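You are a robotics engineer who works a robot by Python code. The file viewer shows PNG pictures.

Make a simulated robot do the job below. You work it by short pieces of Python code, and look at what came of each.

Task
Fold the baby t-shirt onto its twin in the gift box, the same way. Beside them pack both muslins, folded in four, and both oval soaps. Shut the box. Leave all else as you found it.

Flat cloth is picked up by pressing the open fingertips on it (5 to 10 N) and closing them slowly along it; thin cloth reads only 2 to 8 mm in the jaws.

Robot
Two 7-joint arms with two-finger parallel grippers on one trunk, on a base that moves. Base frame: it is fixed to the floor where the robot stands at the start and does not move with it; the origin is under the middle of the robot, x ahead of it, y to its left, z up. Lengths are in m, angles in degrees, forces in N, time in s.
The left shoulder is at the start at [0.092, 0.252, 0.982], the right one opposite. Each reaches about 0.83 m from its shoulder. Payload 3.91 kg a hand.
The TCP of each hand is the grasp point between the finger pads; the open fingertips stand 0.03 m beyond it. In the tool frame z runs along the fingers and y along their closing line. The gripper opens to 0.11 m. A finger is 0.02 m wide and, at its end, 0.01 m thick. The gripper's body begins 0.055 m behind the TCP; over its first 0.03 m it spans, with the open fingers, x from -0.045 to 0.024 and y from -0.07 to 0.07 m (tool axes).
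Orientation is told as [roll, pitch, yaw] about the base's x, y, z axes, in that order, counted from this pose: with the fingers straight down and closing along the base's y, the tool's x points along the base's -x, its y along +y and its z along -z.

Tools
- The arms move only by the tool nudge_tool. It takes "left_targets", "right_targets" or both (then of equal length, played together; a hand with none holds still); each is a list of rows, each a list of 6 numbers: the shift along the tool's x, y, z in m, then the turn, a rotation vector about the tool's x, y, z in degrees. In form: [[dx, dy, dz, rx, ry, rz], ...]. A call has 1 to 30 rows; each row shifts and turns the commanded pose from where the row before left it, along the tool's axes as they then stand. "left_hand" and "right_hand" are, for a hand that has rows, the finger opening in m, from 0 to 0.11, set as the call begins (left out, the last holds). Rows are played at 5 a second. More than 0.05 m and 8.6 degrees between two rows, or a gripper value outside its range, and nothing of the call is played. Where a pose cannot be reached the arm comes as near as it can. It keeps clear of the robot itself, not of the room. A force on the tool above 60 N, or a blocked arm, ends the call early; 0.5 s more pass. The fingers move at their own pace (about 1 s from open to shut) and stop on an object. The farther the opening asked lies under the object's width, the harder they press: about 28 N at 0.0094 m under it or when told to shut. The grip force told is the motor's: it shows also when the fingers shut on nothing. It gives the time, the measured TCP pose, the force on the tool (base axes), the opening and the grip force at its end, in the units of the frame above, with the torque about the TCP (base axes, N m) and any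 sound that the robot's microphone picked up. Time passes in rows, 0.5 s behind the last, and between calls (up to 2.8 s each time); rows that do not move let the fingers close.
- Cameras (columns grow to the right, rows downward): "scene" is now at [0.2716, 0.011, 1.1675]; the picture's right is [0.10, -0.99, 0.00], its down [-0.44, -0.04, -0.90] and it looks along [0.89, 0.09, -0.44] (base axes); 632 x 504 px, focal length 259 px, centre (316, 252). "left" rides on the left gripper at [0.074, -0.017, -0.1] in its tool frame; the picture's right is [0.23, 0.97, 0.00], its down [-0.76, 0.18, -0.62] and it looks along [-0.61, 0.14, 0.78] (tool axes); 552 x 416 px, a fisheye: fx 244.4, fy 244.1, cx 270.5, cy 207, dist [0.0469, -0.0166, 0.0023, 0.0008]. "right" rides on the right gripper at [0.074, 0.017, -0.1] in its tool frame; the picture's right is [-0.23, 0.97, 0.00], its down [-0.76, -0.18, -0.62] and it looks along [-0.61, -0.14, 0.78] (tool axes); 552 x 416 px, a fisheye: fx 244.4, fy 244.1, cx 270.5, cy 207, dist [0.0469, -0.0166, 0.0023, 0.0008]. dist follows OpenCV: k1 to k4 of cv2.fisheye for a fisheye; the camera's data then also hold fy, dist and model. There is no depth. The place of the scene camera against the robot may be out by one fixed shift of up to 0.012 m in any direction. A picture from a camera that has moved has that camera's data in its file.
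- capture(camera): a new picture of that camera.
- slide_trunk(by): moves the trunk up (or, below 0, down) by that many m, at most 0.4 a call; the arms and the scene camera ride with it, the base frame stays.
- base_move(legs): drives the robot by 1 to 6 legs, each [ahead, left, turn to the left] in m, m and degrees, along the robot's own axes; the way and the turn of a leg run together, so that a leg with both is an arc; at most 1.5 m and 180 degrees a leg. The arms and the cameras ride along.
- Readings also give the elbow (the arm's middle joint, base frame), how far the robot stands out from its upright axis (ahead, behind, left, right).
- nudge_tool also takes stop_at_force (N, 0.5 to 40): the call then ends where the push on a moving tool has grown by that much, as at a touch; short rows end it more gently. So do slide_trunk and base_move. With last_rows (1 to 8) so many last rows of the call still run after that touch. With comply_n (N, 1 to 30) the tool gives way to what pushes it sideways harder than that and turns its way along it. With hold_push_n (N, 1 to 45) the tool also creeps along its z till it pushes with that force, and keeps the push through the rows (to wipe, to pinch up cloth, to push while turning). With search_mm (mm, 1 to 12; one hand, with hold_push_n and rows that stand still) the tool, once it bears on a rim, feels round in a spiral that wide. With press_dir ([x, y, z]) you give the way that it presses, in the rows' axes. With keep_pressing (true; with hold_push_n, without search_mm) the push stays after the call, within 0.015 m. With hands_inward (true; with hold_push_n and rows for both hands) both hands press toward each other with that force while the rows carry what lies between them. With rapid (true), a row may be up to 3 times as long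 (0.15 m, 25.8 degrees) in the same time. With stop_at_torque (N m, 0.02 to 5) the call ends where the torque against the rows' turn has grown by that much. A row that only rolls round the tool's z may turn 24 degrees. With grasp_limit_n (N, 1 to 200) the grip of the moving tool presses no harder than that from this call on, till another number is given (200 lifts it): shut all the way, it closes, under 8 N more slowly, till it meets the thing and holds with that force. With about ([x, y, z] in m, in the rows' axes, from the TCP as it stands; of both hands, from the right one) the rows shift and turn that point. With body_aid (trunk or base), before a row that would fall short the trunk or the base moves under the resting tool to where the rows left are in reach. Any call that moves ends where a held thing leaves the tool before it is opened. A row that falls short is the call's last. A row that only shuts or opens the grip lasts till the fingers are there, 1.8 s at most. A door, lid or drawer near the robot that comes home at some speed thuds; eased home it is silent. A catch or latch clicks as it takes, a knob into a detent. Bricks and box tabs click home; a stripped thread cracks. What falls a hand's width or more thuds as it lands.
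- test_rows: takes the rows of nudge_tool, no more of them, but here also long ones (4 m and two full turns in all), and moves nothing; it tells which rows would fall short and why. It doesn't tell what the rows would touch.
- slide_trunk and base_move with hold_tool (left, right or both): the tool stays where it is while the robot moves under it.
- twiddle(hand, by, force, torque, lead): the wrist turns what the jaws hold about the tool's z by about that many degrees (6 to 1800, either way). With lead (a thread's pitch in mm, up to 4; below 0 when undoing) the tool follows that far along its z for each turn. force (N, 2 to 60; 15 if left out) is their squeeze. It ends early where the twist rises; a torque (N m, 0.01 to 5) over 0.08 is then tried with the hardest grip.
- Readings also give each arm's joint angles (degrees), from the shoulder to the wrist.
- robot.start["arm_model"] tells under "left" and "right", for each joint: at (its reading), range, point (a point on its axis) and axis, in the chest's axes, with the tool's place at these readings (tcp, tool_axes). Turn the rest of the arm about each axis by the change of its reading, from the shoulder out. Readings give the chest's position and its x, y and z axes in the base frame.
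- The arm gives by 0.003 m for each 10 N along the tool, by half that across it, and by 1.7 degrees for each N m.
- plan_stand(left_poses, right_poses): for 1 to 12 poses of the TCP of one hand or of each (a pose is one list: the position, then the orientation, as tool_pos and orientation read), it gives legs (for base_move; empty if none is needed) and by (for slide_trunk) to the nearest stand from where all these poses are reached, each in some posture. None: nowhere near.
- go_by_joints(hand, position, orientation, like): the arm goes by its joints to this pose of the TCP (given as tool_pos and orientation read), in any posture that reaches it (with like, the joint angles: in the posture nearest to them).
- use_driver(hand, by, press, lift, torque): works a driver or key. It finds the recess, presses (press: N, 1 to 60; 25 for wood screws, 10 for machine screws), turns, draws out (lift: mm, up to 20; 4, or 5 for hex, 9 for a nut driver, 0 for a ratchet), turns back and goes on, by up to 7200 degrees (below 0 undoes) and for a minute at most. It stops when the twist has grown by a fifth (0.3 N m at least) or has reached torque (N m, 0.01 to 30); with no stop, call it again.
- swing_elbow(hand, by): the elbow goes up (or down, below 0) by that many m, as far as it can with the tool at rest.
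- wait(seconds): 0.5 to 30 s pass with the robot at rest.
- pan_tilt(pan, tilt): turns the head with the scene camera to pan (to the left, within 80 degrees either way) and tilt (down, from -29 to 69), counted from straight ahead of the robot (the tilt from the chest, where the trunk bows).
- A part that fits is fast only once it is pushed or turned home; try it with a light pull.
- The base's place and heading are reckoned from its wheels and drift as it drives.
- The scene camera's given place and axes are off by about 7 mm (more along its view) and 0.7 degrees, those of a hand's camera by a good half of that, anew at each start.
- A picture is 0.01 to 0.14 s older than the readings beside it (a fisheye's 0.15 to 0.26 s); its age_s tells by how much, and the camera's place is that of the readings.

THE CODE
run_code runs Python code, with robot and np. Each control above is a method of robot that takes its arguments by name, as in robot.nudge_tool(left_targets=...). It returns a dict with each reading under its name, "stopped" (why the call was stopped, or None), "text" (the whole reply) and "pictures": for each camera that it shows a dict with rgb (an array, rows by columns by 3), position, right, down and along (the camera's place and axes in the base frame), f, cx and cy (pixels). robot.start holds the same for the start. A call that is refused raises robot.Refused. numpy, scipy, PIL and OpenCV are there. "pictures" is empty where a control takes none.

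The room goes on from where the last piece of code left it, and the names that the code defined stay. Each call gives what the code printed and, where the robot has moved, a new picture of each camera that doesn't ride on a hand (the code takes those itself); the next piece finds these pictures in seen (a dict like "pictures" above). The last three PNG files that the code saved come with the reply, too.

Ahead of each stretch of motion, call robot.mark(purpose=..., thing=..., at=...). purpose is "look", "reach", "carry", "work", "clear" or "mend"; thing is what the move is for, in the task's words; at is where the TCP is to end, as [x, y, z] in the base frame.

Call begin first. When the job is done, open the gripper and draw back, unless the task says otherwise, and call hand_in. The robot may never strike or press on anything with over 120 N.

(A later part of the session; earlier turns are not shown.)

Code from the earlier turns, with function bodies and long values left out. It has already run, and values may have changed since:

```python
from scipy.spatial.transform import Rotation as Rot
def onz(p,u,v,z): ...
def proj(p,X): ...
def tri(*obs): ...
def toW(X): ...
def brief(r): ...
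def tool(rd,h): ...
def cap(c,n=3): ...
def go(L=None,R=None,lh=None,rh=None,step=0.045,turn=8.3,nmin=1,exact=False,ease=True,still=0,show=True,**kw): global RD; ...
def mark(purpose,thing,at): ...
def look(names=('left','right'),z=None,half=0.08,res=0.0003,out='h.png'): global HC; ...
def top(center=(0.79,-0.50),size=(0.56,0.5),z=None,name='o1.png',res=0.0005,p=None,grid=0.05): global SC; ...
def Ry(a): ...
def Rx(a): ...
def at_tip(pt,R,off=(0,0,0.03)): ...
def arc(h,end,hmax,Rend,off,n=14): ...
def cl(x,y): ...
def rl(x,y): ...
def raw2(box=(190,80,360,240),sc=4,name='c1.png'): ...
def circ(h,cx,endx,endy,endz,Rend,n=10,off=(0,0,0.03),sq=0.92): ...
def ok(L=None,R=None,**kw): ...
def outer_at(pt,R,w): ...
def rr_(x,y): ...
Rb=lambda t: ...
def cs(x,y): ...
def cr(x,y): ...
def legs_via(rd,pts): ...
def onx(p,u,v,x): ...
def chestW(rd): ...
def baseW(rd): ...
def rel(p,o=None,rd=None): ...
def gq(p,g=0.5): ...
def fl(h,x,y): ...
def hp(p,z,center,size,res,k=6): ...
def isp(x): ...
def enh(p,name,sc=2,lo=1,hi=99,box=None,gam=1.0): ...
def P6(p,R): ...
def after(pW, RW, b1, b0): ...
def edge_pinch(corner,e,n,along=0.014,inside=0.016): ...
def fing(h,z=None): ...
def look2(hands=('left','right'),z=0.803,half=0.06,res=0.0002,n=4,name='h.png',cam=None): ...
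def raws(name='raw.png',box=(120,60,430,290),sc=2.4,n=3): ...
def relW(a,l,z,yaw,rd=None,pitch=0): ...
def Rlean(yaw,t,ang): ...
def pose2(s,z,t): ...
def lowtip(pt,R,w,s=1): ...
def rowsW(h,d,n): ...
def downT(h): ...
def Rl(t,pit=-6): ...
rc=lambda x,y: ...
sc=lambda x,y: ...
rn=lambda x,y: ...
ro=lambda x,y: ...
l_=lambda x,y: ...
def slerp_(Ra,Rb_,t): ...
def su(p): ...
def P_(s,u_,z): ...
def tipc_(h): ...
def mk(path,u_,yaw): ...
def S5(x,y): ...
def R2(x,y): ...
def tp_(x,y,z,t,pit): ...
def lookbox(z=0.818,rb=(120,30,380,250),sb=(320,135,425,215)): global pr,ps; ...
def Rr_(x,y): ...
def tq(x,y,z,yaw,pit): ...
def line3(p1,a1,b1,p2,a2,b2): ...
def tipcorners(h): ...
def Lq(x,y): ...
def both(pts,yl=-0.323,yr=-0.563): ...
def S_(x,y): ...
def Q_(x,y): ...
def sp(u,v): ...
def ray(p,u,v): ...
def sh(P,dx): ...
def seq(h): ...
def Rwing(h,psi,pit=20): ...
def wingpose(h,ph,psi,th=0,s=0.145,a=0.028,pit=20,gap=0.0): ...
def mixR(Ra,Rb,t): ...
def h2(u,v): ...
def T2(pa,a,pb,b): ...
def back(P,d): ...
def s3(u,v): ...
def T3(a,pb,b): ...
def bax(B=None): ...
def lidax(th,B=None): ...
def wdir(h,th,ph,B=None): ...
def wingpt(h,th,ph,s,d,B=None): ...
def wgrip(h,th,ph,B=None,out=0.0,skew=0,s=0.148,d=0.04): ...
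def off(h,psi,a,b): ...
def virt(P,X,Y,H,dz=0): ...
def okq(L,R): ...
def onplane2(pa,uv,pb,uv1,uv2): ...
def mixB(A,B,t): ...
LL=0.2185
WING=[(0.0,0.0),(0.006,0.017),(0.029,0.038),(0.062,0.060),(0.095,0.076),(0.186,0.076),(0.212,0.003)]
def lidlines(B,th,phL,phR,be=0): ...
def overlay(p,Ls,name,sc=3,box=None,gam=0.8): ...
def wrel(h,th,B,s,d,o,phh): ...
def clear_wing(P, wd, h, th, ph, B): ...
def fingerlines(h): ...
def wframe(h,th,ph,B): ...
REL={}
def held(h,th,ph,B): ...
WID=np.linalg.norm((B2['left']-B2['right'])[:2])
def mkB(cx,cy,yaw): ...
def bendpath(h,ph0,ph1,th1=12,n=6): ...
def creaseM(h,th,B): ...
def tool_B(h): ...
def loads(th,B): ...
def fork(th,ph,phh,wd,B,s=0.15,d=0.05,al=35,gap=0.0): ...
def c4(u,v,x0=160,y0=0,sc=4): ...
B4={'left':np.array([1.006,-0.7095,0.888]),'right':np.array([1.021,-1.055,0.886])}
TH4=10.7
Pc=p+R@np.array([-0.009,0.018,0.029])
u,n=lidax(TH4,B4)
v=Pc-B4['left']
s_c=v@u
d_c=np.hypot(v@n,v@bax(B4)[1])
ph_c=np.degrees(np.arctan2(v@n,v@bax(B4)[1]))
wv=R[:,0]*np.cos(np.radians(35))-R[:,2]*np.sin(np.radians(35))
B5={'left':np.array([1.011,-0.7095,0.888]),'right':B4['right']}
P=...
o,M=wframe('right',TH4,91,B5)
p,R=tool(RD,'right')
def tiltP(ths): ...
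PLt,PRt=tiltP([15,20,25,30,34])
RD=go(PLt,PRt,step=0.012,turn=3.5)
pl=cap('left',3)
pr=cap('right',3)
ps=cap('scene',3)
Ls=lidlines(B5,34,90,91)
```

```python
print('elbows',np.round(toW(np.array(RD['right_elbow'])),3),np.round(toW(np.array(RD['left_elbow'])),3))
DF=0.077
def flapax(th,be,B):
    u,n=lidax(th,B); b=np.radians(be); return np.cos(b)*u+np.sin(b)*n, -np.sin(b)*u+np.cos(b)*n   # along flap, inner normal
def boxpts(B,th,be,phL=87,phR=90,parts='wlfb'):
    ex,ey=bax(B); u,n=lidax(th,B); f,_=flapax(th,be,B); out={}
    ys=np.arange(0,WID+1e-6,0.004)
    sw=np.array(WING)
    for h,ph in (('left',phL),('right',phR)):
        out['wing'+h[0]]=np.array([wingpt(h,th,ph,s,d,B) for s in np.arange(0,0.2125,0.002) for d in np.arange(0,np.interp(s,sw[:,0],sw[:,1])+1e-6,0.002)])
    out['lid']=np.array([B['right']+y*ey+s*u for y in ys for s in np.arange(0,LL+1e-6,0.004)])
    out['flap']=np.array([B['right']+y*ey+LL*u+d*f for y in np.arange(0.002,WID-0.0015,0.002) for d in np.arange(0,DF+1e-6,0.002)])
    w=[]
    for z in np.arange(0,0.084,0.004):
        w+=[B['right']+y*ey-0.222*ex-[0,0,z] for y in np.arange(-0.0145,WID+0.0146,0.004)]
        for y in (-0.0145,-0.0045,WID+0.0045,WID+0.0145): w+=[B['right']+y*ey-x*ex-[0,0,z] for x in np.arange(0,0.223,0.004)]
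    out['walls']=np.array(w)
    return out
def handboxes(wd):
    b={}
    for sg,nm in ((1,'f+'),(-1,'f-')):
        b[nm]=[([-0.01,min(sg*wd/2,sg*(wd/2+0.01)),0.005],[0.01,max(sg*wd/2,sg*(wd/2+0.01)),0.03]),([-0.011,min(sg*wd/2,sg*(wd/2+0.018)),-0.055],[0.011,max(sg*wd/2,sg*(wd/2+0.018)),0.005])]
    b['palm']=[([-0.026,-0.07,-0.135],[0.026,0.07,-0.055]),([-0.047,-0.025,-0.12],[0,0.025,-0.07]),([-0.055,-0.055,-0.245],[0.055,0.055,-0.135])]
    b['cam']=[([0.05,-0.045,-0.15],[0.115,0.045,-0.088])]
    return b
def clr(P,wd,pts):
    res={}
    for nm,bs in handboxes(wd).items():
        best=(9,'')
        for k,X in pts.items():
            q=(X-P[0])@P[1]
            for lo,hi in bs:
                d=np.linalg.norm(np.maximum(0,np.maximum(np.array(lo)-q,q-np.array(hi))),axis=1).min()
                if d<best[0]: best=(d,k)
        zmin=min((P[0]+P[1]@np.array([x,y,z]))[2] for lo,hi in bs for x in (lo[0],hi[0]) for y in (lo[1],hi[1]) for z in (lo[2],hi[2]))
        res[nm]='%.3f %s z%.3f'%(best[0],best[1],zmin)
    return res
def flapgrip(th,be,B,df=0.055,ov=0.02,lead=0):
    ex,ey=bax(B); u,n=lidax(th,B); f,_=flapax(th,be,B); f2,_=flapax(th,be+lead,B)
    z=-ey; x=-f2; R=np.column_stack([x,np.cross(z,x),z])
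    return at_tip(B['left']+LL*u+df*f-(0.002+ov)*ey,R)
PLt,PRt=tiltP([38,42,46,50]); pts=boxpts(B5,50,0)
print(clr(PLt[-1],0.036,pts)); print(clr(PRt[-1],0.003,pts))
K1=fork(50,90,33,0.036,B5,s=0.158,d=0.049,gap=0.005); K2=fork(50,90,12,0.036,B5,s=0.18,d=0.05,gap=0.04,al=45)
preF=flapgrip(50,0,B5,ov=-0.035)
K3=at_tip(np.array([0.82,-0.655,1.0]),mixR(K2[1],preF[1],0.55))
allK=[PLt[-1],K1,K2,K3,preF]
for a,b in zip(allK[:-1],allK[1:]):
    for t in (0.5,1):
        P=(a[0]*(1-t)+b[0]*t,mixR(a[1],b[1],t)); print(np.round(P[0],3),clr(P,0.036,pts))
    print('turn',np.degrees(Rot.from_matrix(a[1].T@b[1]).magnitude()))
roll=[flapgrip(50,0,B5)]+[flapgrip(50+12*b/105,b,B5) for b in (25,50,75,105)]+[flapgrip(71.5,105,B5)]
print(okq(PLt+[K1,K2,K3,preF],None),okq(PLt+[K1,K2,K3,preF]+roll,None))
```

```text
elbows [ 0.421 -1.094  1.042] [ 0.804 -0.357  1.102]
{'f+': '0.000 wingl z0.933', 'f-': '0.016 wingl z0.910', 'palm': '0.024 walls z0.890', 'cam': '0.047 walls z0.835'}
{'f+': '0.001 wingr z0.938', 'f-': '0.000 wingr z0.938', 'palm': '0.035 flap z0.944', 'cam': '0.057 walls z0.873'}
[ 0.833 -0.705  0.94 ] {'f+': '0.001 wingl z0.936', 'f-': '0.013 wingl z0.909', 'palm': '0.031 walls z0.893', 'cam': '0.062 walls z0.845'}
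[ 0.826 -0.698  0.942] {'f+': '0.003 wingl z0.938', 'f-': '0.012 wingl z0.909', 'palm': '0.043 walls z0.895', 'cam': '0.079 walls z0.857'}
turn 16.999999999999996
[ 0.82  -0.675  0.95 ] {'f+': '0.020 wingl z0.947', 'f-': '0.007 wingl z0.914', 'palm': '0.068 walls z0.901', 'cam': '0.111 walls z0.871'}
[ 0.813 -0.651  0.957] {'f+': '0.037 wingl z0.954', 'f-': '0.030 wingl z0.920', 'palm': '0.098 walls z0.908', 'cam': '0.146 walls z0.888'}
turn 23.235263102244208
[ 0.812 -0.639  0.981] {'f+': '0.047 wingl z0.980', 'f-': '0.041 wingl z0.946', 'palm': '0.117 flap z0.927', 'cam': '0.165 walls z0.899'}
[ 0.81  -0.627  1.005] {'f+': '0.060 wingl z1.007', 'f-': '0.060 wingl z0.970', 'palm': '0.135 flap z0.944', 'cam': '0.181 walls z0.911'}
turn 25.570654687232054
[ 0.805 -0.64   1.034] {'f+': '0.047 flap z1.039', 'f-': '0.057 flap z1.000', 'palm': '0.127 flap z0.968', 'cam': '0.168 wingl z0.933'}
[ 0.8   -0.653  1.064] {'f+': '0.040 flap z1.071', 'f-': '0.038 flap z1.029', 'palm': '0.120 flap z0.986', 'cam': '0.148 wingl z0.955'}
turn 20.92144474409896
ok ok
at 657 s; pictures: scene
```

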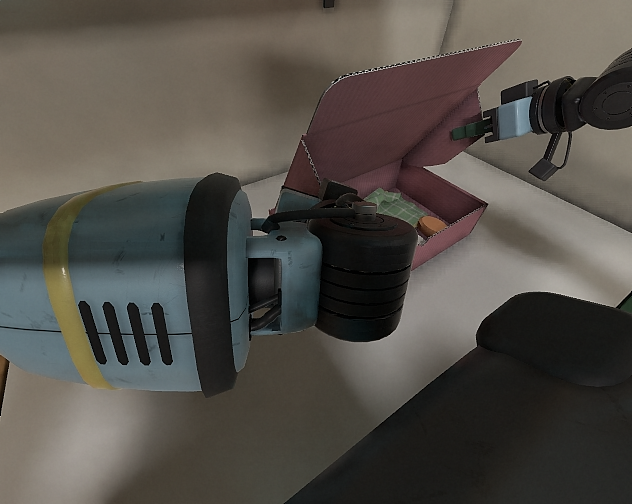

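```python
assert ok(PLt,PRt)
mark('work','gift box lid',PRt[-1][0])
RD=go(PLt,PRt,step=0.012,turn=3.5)
loads(50,B5)
print('elbows',np.round(toW(np.array(RD['right_elbow'])),3),np.round(toW(np.array(RD['left_elbow'])),3))
pl=cap('left',3); pr=cap('right',3); ps=cap('scene',3)
Ls=lidlines(B5,49,90,91)
overlay(ps,Ls,'s.png',sc=3,box=(190,0,600,320)); enh(pl,'l.png',sc=2,gam=0.7); enh(pr,'r.png',sc=2,gam=0.7)
```

```text
l W[ 0.8411 -0.7122  0.939 ] o[ 69.1 -58.4 -92.4] F[-1.9  3.2  0. ] w 0.0359 f 1.0
r W[ 0.8533 -1.0586  0.9581] o[  6.5 -72.5  -6.5] F[ 0.6 -0.3  5. ] w 0.0029 f 17.7
t 659.5 base W[ 0.4107 -0.5163] -0.2 chest z 1.056 stopped: None
left joints allow a turn about the tool's z of: [90.0, -70.0]
right joints allow a turn about the tool's z of: [160.0, -360.0]
left crease -0.17 hinge -0.12 about n 0.55 F [-1.9  3.2  0. ] M [-0.06 -0.03  0.01]
right crease 0.09 hinge 0.55 about n 0.42 F [ 0.6 -0.3  5. ] M [-0.36 -0.34 -0.33]
hinge total 0.43
elbows [ 0.365 -1.076  1.017] [ 0.762 -0.368  0.885]
at 660 s; pictures: scene, s.png, l.png, r.png
```

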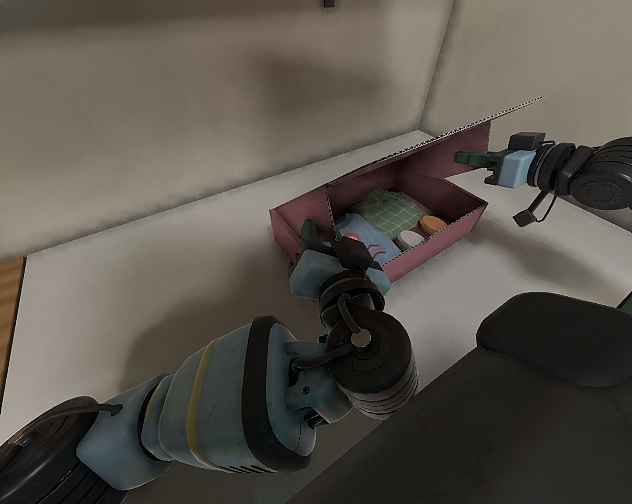

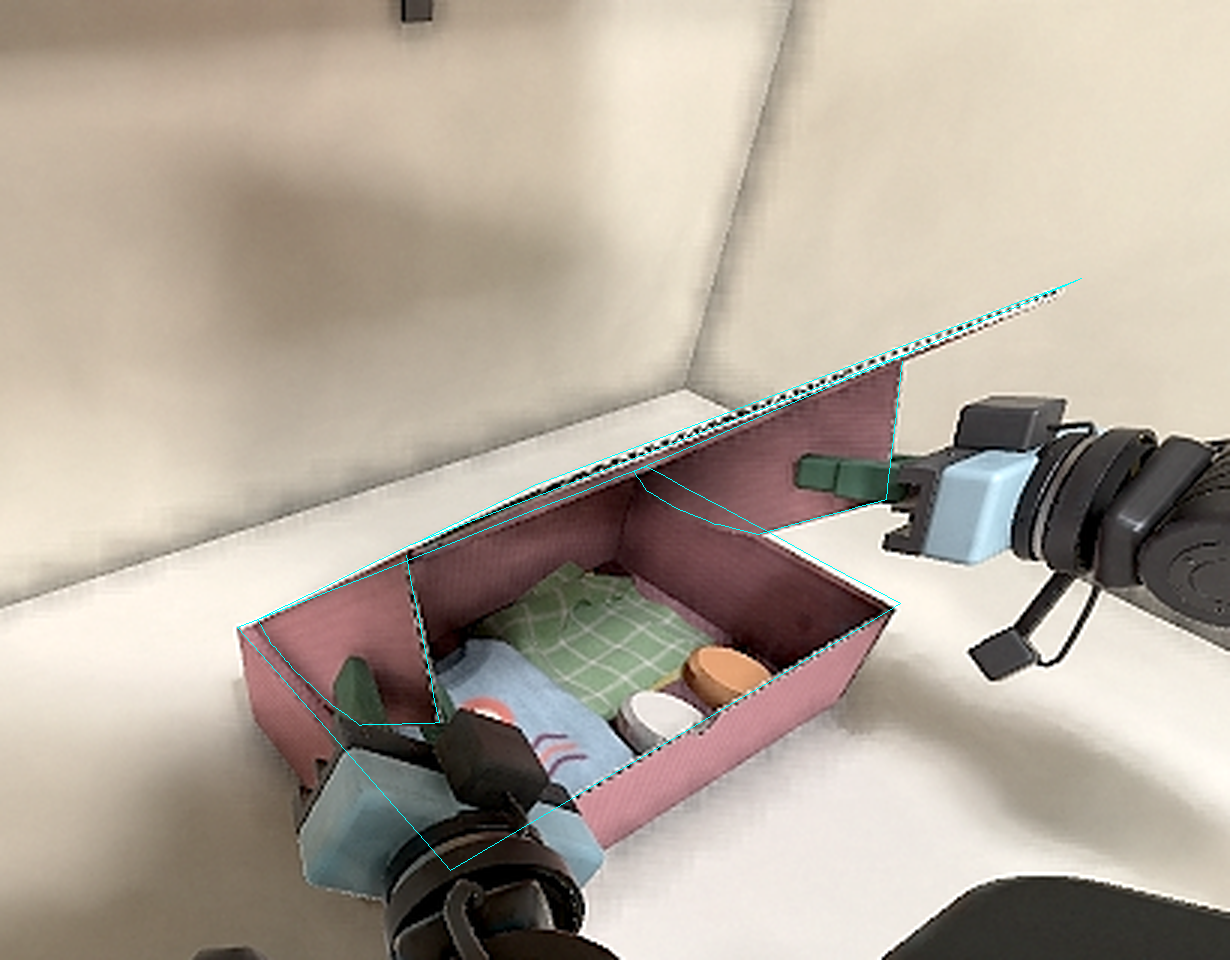

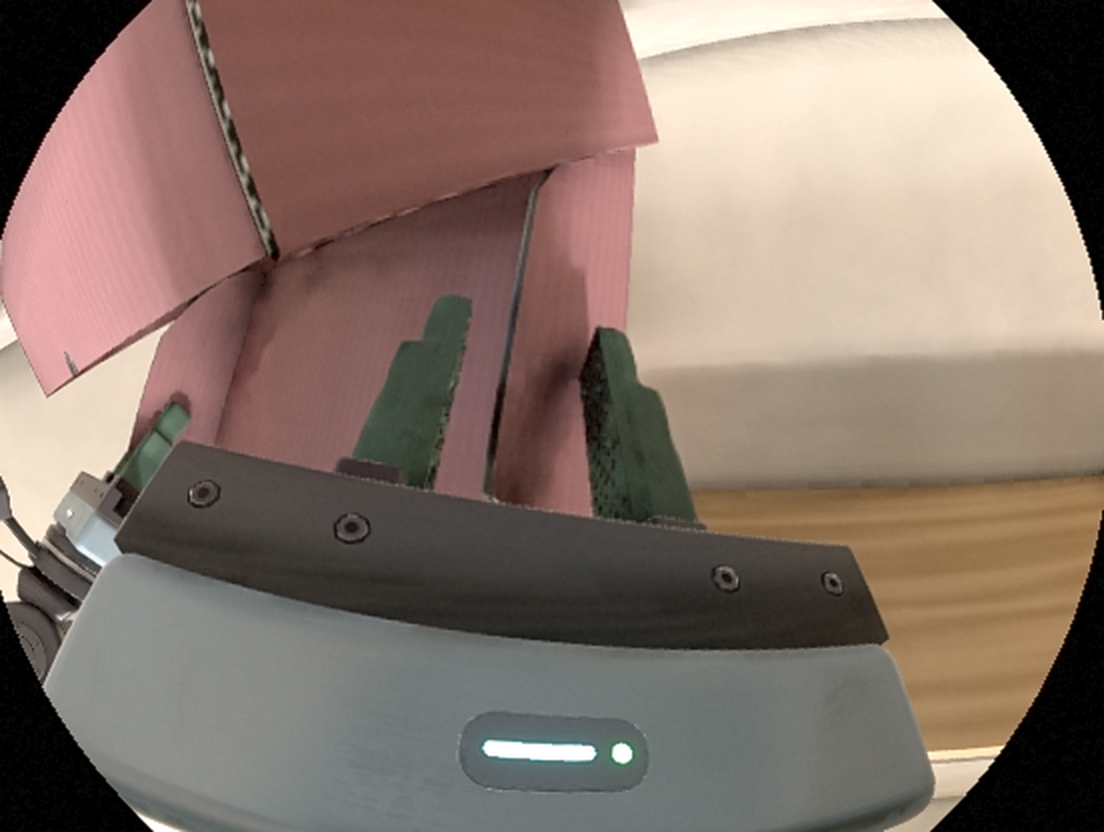

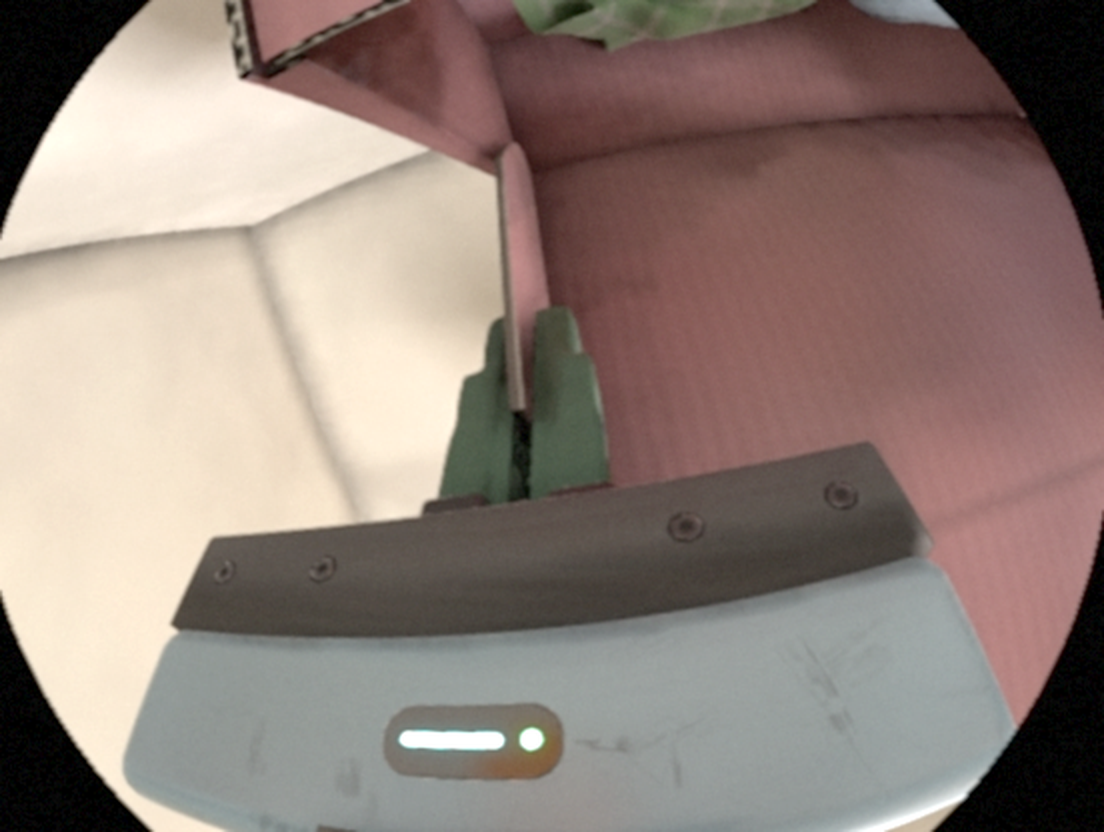

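```python
mark('work','gift box lid',tool(RD,'left')[0])
RD=robot.swing_elbow(hand='left',by=0.14)
brief(RD); print(RD['text'][:300])
print('elbows',np.round(toW(np.array(RD['right_elbow'])),3),np.round(toW(np.array(RD['left_elbow'])),3),RD['left_joint angles'])
```

```text
l W[ 0.8407 -0.7124  0.9385] o[ 68.7 -58.3 -92.2] F[-2.   3.5 -0.6] w 0.0359 f 0.5
r W[ 0.8533 -1.059   0.9577] o[  6.6 -72.4  -6.5] F[ 0.4 -0.9  4.3] w 0.0027 f 16.9
t 661.1 base W[ 0.4107 -0.5163] -0.2 chest z 1.056 stopped: None
clock: 661.1
left_tool_pos: [1.1006, -0.0553, 0.9385]
left_orientation: [68.7, -58.3, -54.8]
left_wrist_force: [-3.7, 1.6, -0.6]
left_moment: [-0.05, -0.06, -0.04]
left_grip_width: 0.0359
left_finger_force: 0.5
left_joint angles: [121.3, -14.5, -101.1, 106.9, 8.1, -99.5, 71.9]
left_elbow: [0.8658, 0
elbows [ 0.364 -1.076  1.017] [ 0.803 -0.376  1.029] [121.3, -14.5, -101.1, 106.9, 8.1, -99.5, 71.9]
at 661 s; pictures: scene
```

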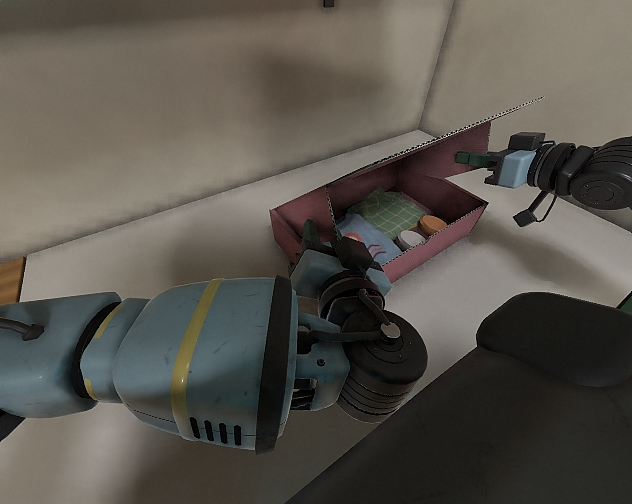

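```python
def elb(): print('elbows L',np.round(toW(np.array(RD['left_elbow'])),3),'R',np.round(toW(np.array(RD['right_elbow'])),3),RD['left_joint angles'])
preF=flapgrip(49,0,B5,ov=-0.03)
assert ok([K1,K2,K3,preF],None)
mark('reach','gift box lid front flap',preF[0])
RD=go([K1,K2],None,step=0.02,turn=6,show=False); elb()
if RD['left_elbow'][2]>0.92:
    RD=go([K3,preF],None,step=0.03,turn=7); elb()
loads(49,B5)
pl=cap('left',3); pr=cap('right',3); ps=cap('scene',3)
Ls=lidlines(B5,49,87,91)
overlay(ps,Ls,'s.png',sc=3,box=(190,0,600,320)); overlay(pl,Ls,'l.png',sc=2,gam=0.7); overlay(pr,Ls,'r.png',sc=2,gam=0.7)
```

```text
elbows L [ 0.817 -0.256  1.107] R [ 0.364 -1.076  1.019] [135.1, 6.5, -103.0, 128.8, 18.1, -70.9, 47.9]
l W[ 0.8039 -0.658   1.0676] o[  90.   -41.1 -178.2] F[-0.4  0.4 -0.1] w 0.0357 f 0.0
r W[ 0.8531 -1.0588  0.9568] o[  8.3 -72.2  -7.8] F[-1.  -1.8  4.2] w 0.0027 f 16.7
t 666.2 base W[ 0.4106 -0.5162] -0.2 chest z 1.056 stopped: None
left joints allow a turn about the tool's z of: [310.0, -230.0]
elbows L [ 0.806 -0.159  1.07 ] R [ 0.364 -1.076  1.019] [127.9, 23.3, -90.4, 120.0, -1.0, -8.8, 46.6]
left crease 0.05 hinge -0.09 about n 0.07 F [-0.4  0.4 -0.1] M [0.01 0.01 0.05]
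right crease 0.08 hinge 0.42 about n -0.22 F [-1.  -1.8  4.2] M [-0.04 -0.21 -0.08]
hinge total 0.34
at 666 s; pictures: scene, s.png, l.png, r.png
```

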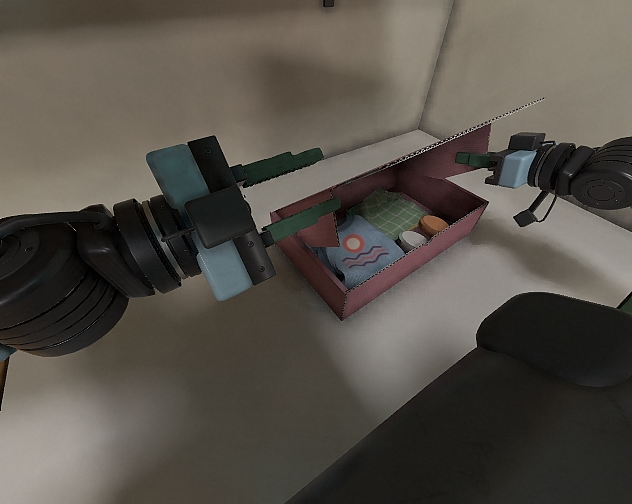

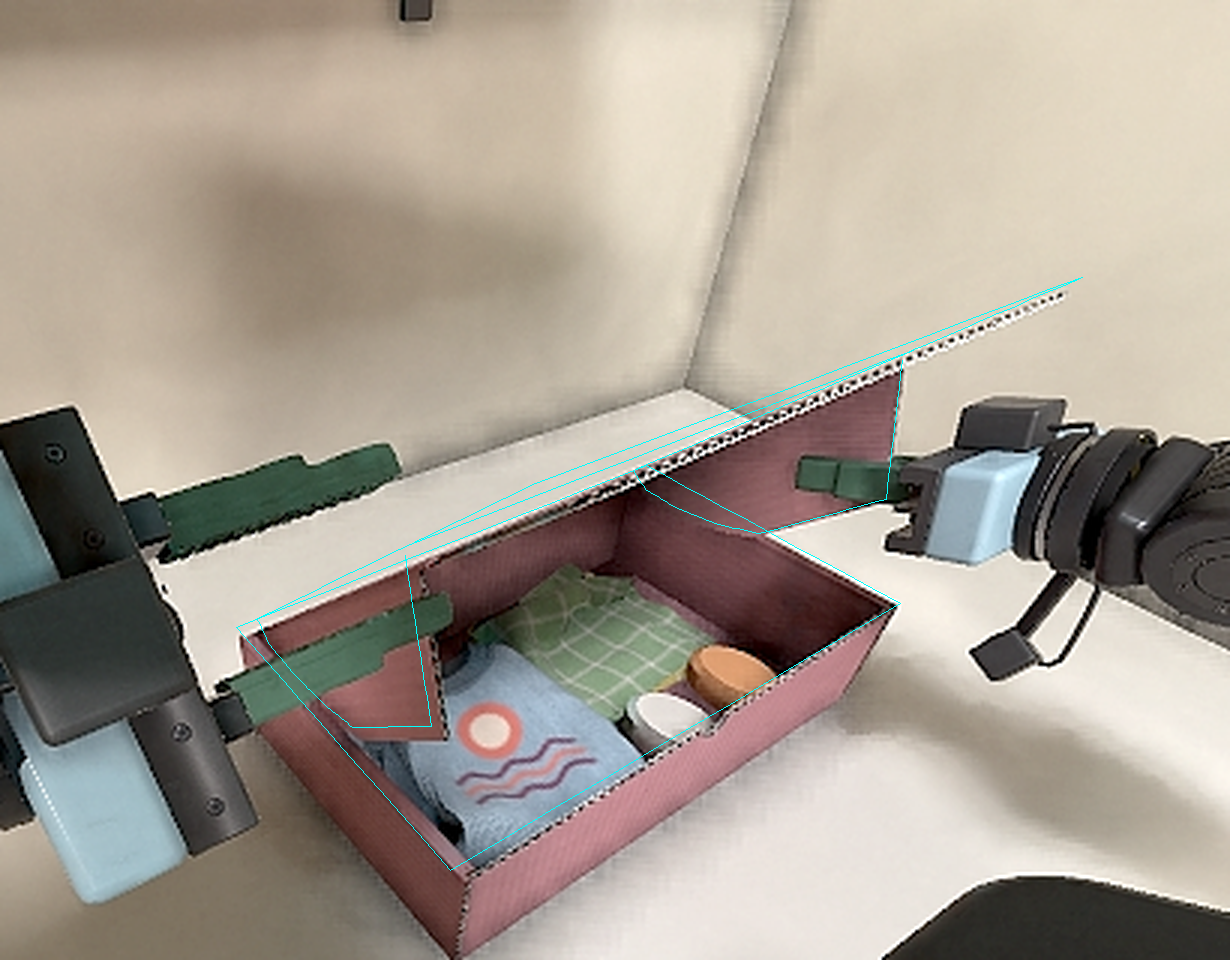

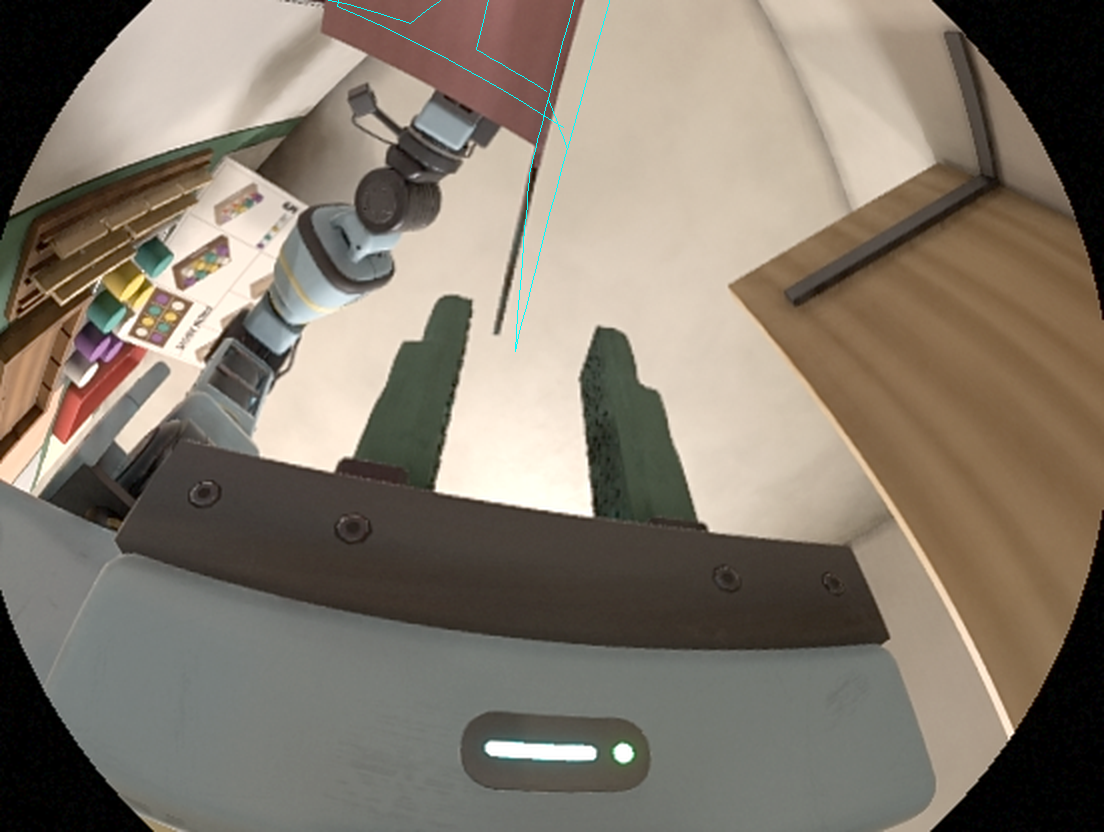

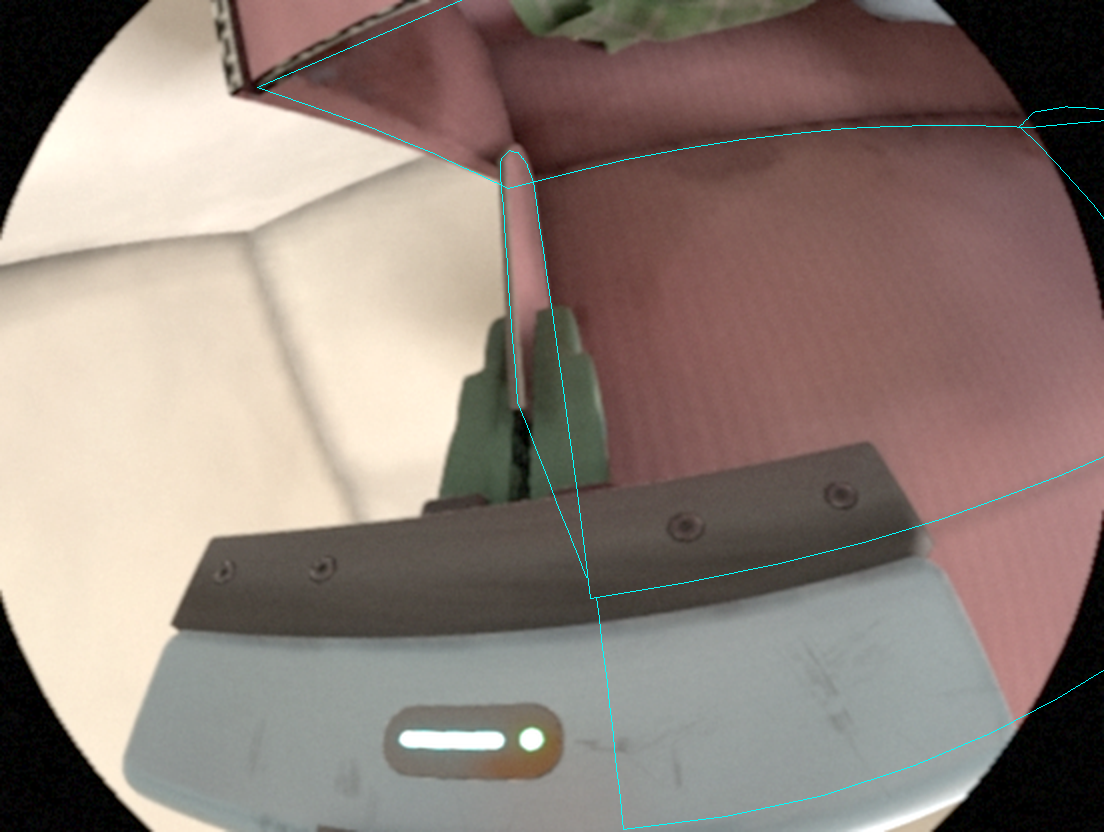

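```python
pl=cap('left',5); ps=cap('scene',5)
enh(pl,'l.png',sc=6,box=(130,0,320,200),gam=0.7); enh(ps,'s.png',sc=9,box=(260,160,400,290),gam=0.8); enh(ps,'s2.png',sc=9,box=(430,85,560,215),gam=0.8)
```

```text
at 666 s; pictures: l.png, s.png, s2.png
```

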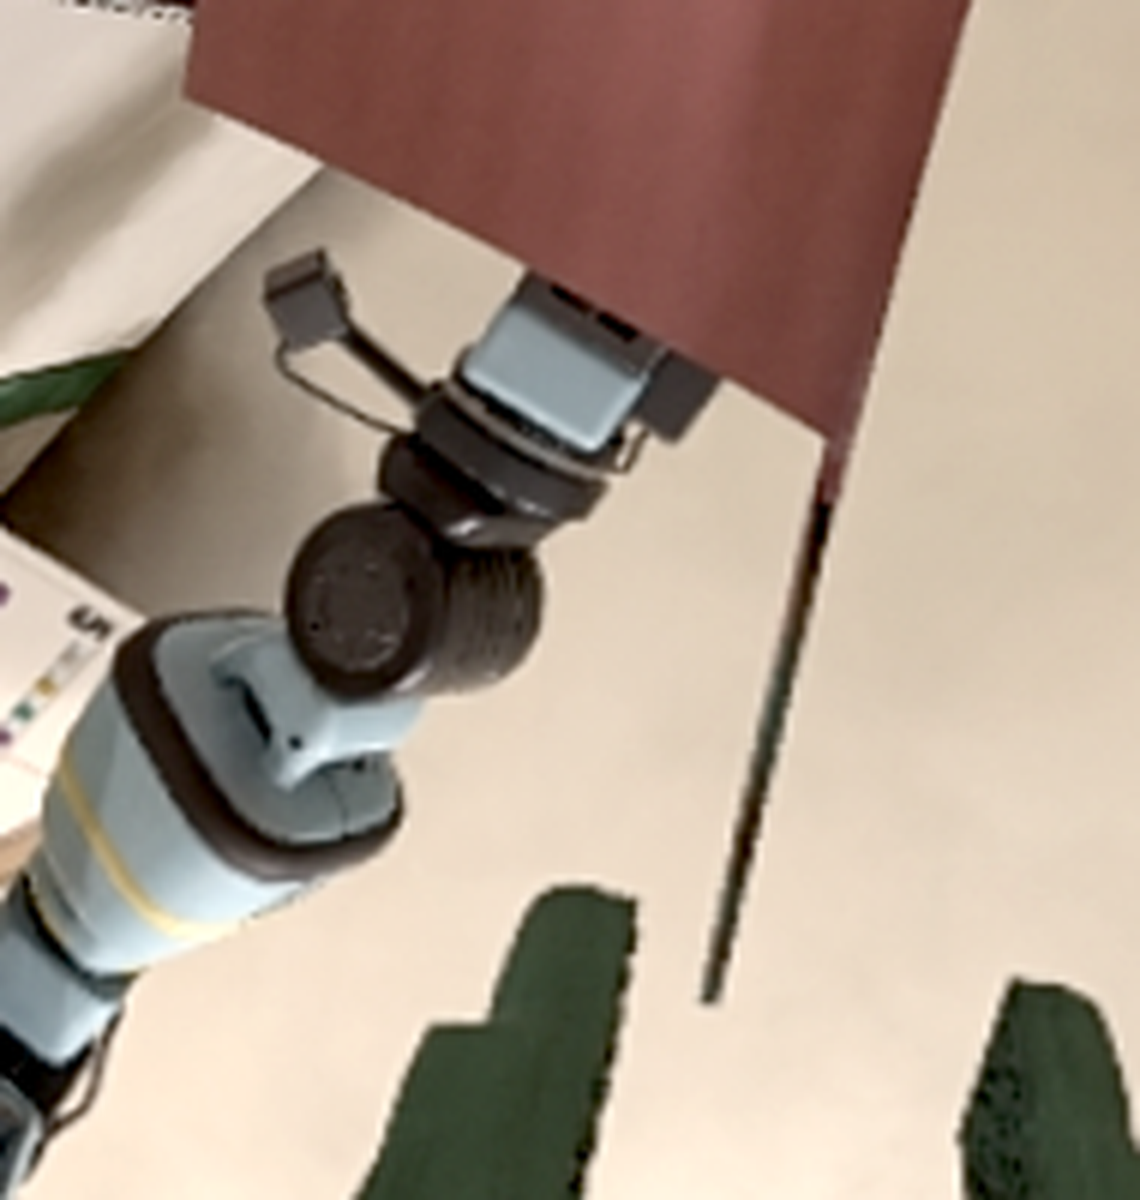

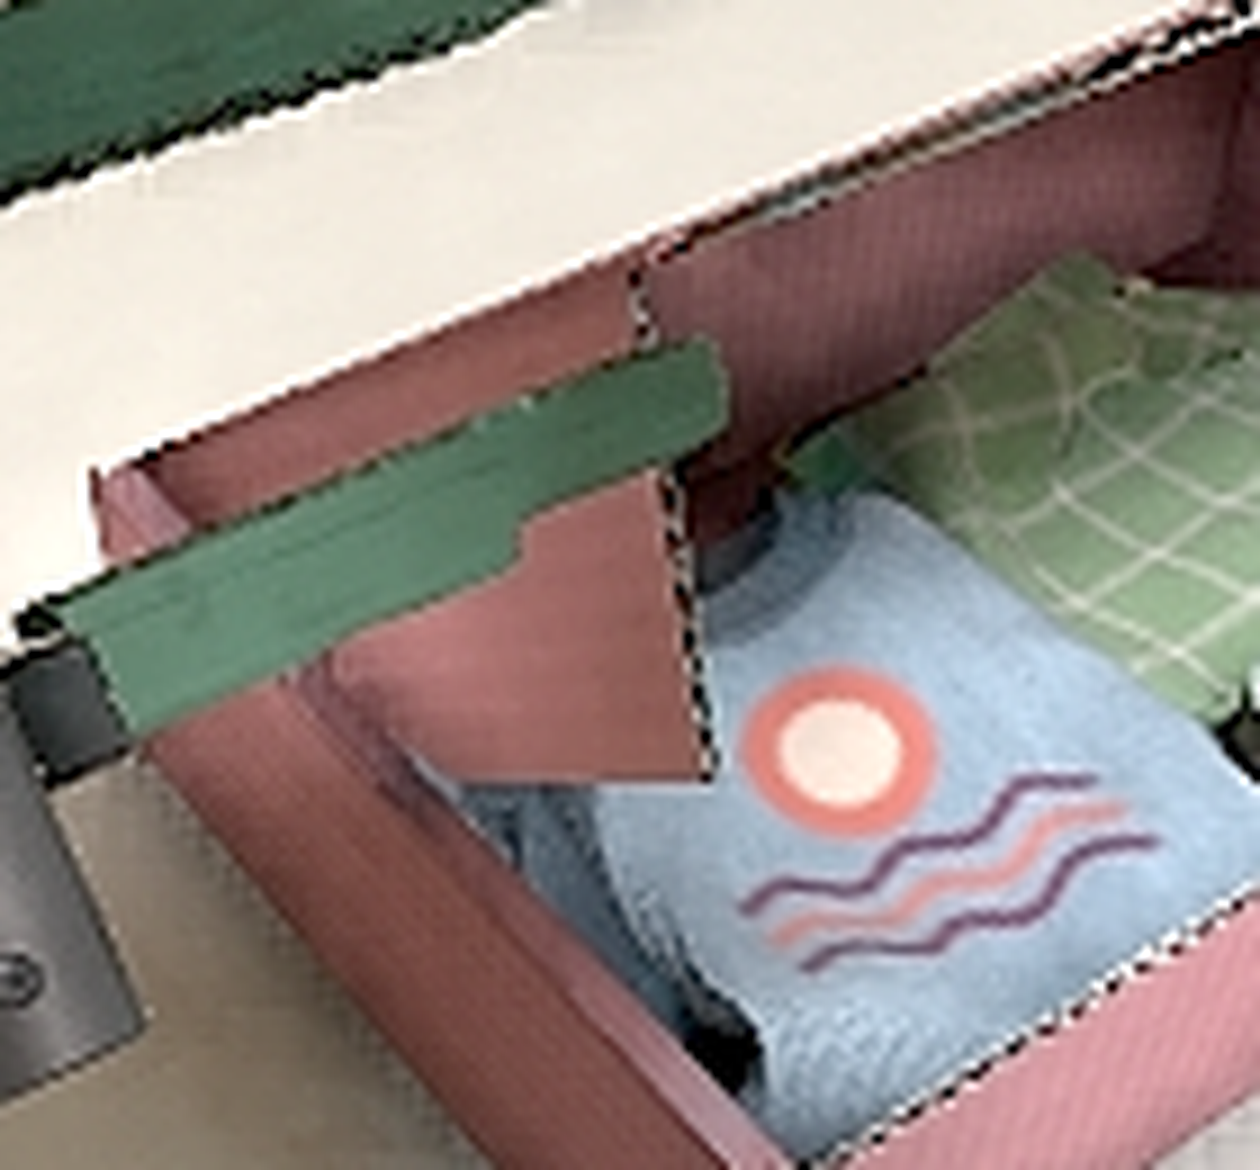

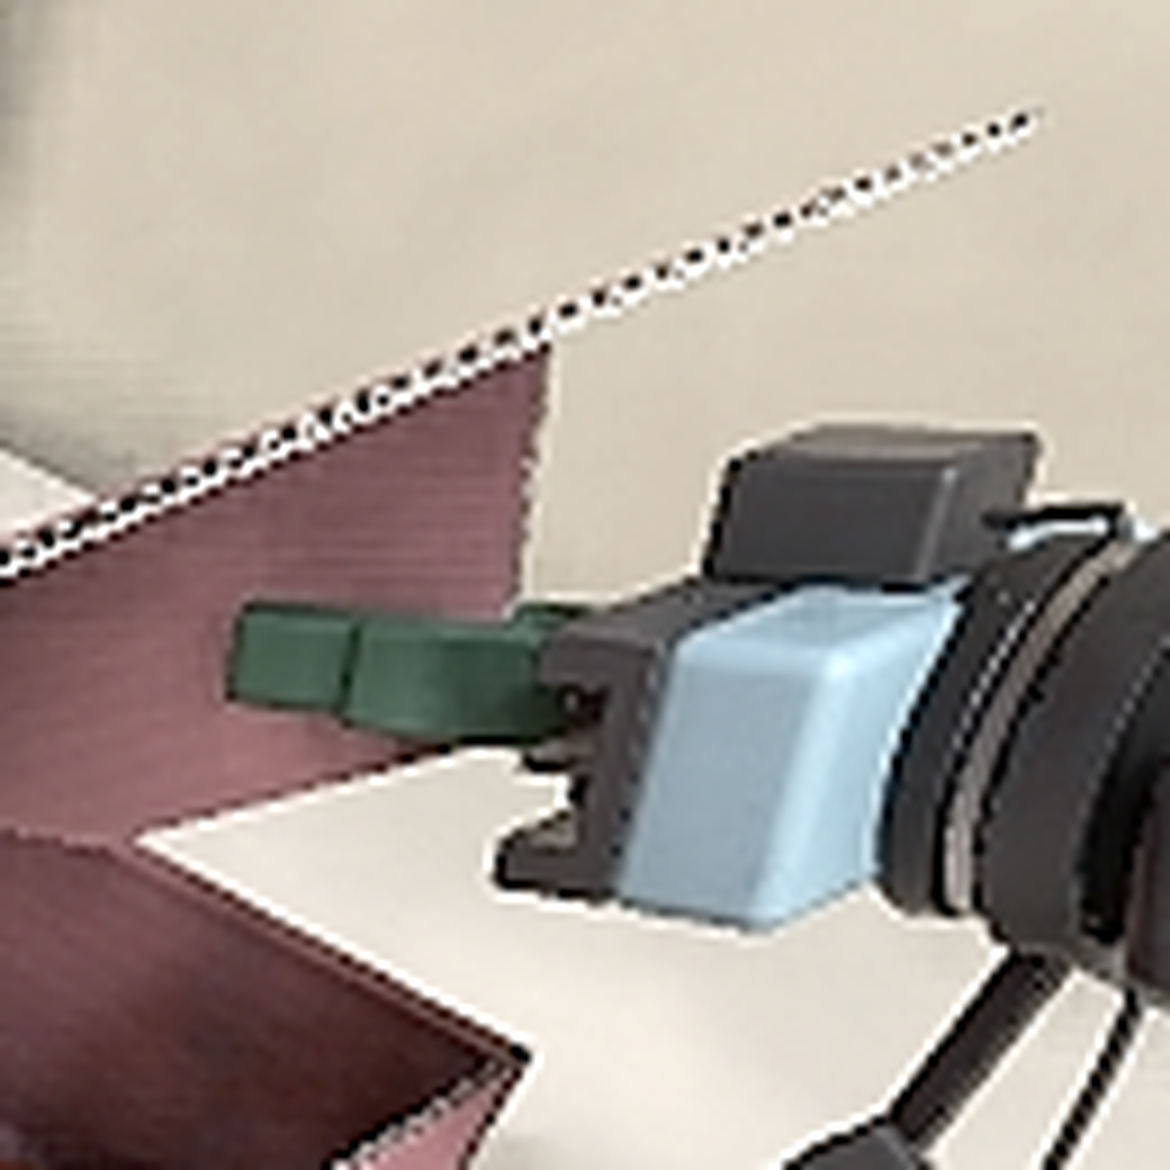

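```python
cl=lambda u,v: c4(u,v,130,0,6); cs=lambda u,v: c4(u,v,260,160,9); cs2=lambda u,v: c4(u,v,430,85,9)
p,R=tool(RD,'left')
Wc,e=tri((pl,*cl(184,97)),(ps,*cs(706,778))); print('wing corner',np.round(Wc,4),e,np.round(R.T@(Wc-p),4))
Wt,e=tri((pl,*cl(826,438)),(ps,*cs(632,270))); print('wing top',np.round(Wt,4),e,np.round(R.T@(Wt-p),4))
print('BL',np.round(onz(ps,*cs(92,472),0.888),4),'FL',np.round(onz(ps,*c4(470,876,190,0,3),0.888),4),'FR',np.round(onz(ps,*cs2(532,1052),0.886),4))
# rays of the left camera in the tool's x-z plane: where they cross the flap's side edge
for nm,uv in (('wingtop',(826,438)),('crease',(826,502)),('tip',(709,1002))):
    o,d=ray(pl,*cl(*uv)); o=R.T@(o-p); d=R.T@d
    print(nm,[np.round(o+d*(z-o[2])/d[2],4).tolist() for z in (0.056,0.060,0.064,0.068)])
# fingertip as seen by the scene camera
print(np.array(proj(ps,p+R@np.array([-0.01,-0.018,0.03]))), cs(715,340))
```

```text
wing corner [ 0.8111 -0.7115  0.9541] [0.0011, 0.0011] [ 0.0788 -0.0819  0.0537]
wing top [ 0.8386 -0.7142  1.0243] [0.0004, 0.0004] [ 0.0532 -0.011   0.0572]
BL [ 1.0001 -0.6927  0.888 ] FL [ 0.779  -0.7076  0.888 ] FR [ 0.7971 -1.0721  0.886 ]
wingtop [[0.0534, -0.0106, 0.056], [0.0528, -0.0105, 0.06], [0.0523, -0.0104, 0.064], [0.0518, -0.0103, 0.068]]
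crease [[0.0468, -0.009, 0.056], [0.0461, -0.0089, 0.06], [0.0454, -0.0088, 0.064], [0.0447, -0.0087, 0.068]]
tip [[-0.0146, -0.0093, 0.056], [-0.0169, -0.0092, 0.06], [-0.0192, -0.0091, 0.064], [-0.0215, -0.009, 0.068]]
[340.5158 192.7591] (338.94444444444446, 197.27777777777777)
at 666 s; pictures: none, as the robot has not moved
```

```python
DF=0.074
Cr=p+R@np.array([0.0465,-0.009,0.058]); yw=np.radians(3.1); ey6=np.array([-np.sin(yw),np.cos(yw),0]); ex6=np.array([np.cos(yw),np.sin(yw),0])
TH6=49.1; u6=-np.sin(np.radians(TH6))*ex6+np.cos(np.radians(TH6))*np.array([0,0,1.])
B6={'left':Cr-LL*u6}; B6['right']=B6['left']-WID*ey6; print(B6)
gF=flapgrip(TH6,0,B6,df=0.05,ov=0.017); mF=flapgrip(TH6,0,B6,df=0.05,ov=-0.012)
print(np.round(R.T@(gF[0]-p),4))
assert ok([mF,gF],None)
mark('reach','gift box lid front flap',gF[0])
RD=go([mF,gF],None,step=0.015,turn=5)
pl=cap('left',3); ps=cap('scene',3)
Ls=lidlines(B6,TH6,87,91)
overlay(pl,Ls,'l.png',sc=4,box=(130,0,380,260),gam=0.7); enh(ps,'s.png',sc=6,box=(230,130,430,320),gam=0.8)
```

```text
{'left': array([ 0.9997, -0.7062,  0.8872]), 'right': array([ 1.0184, -1.0514,  0.8872])}
[-0.0037 -0.0093  0.0479]
l W[ 0.7951 -0.7058  1.0627] o[  90.   -41.1 -177.2] F[-0.3  0.3 -0.2] w 0.0357 f 0.0
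r W[ 0.8531 -1.0587  0.9569] o[  8.3 -72.2  -7.8] F[-1.  -1.5  4.4] w 0.0027 f 17.2
t 668.1 base W[ 0.4107 -0.5163] -0.2 chest z 1.056 stopped: None
left joints allow a turn about the tool's z of: [300.0, -230.0]
at 668 s; pictures: scene, l.png, s.png
```

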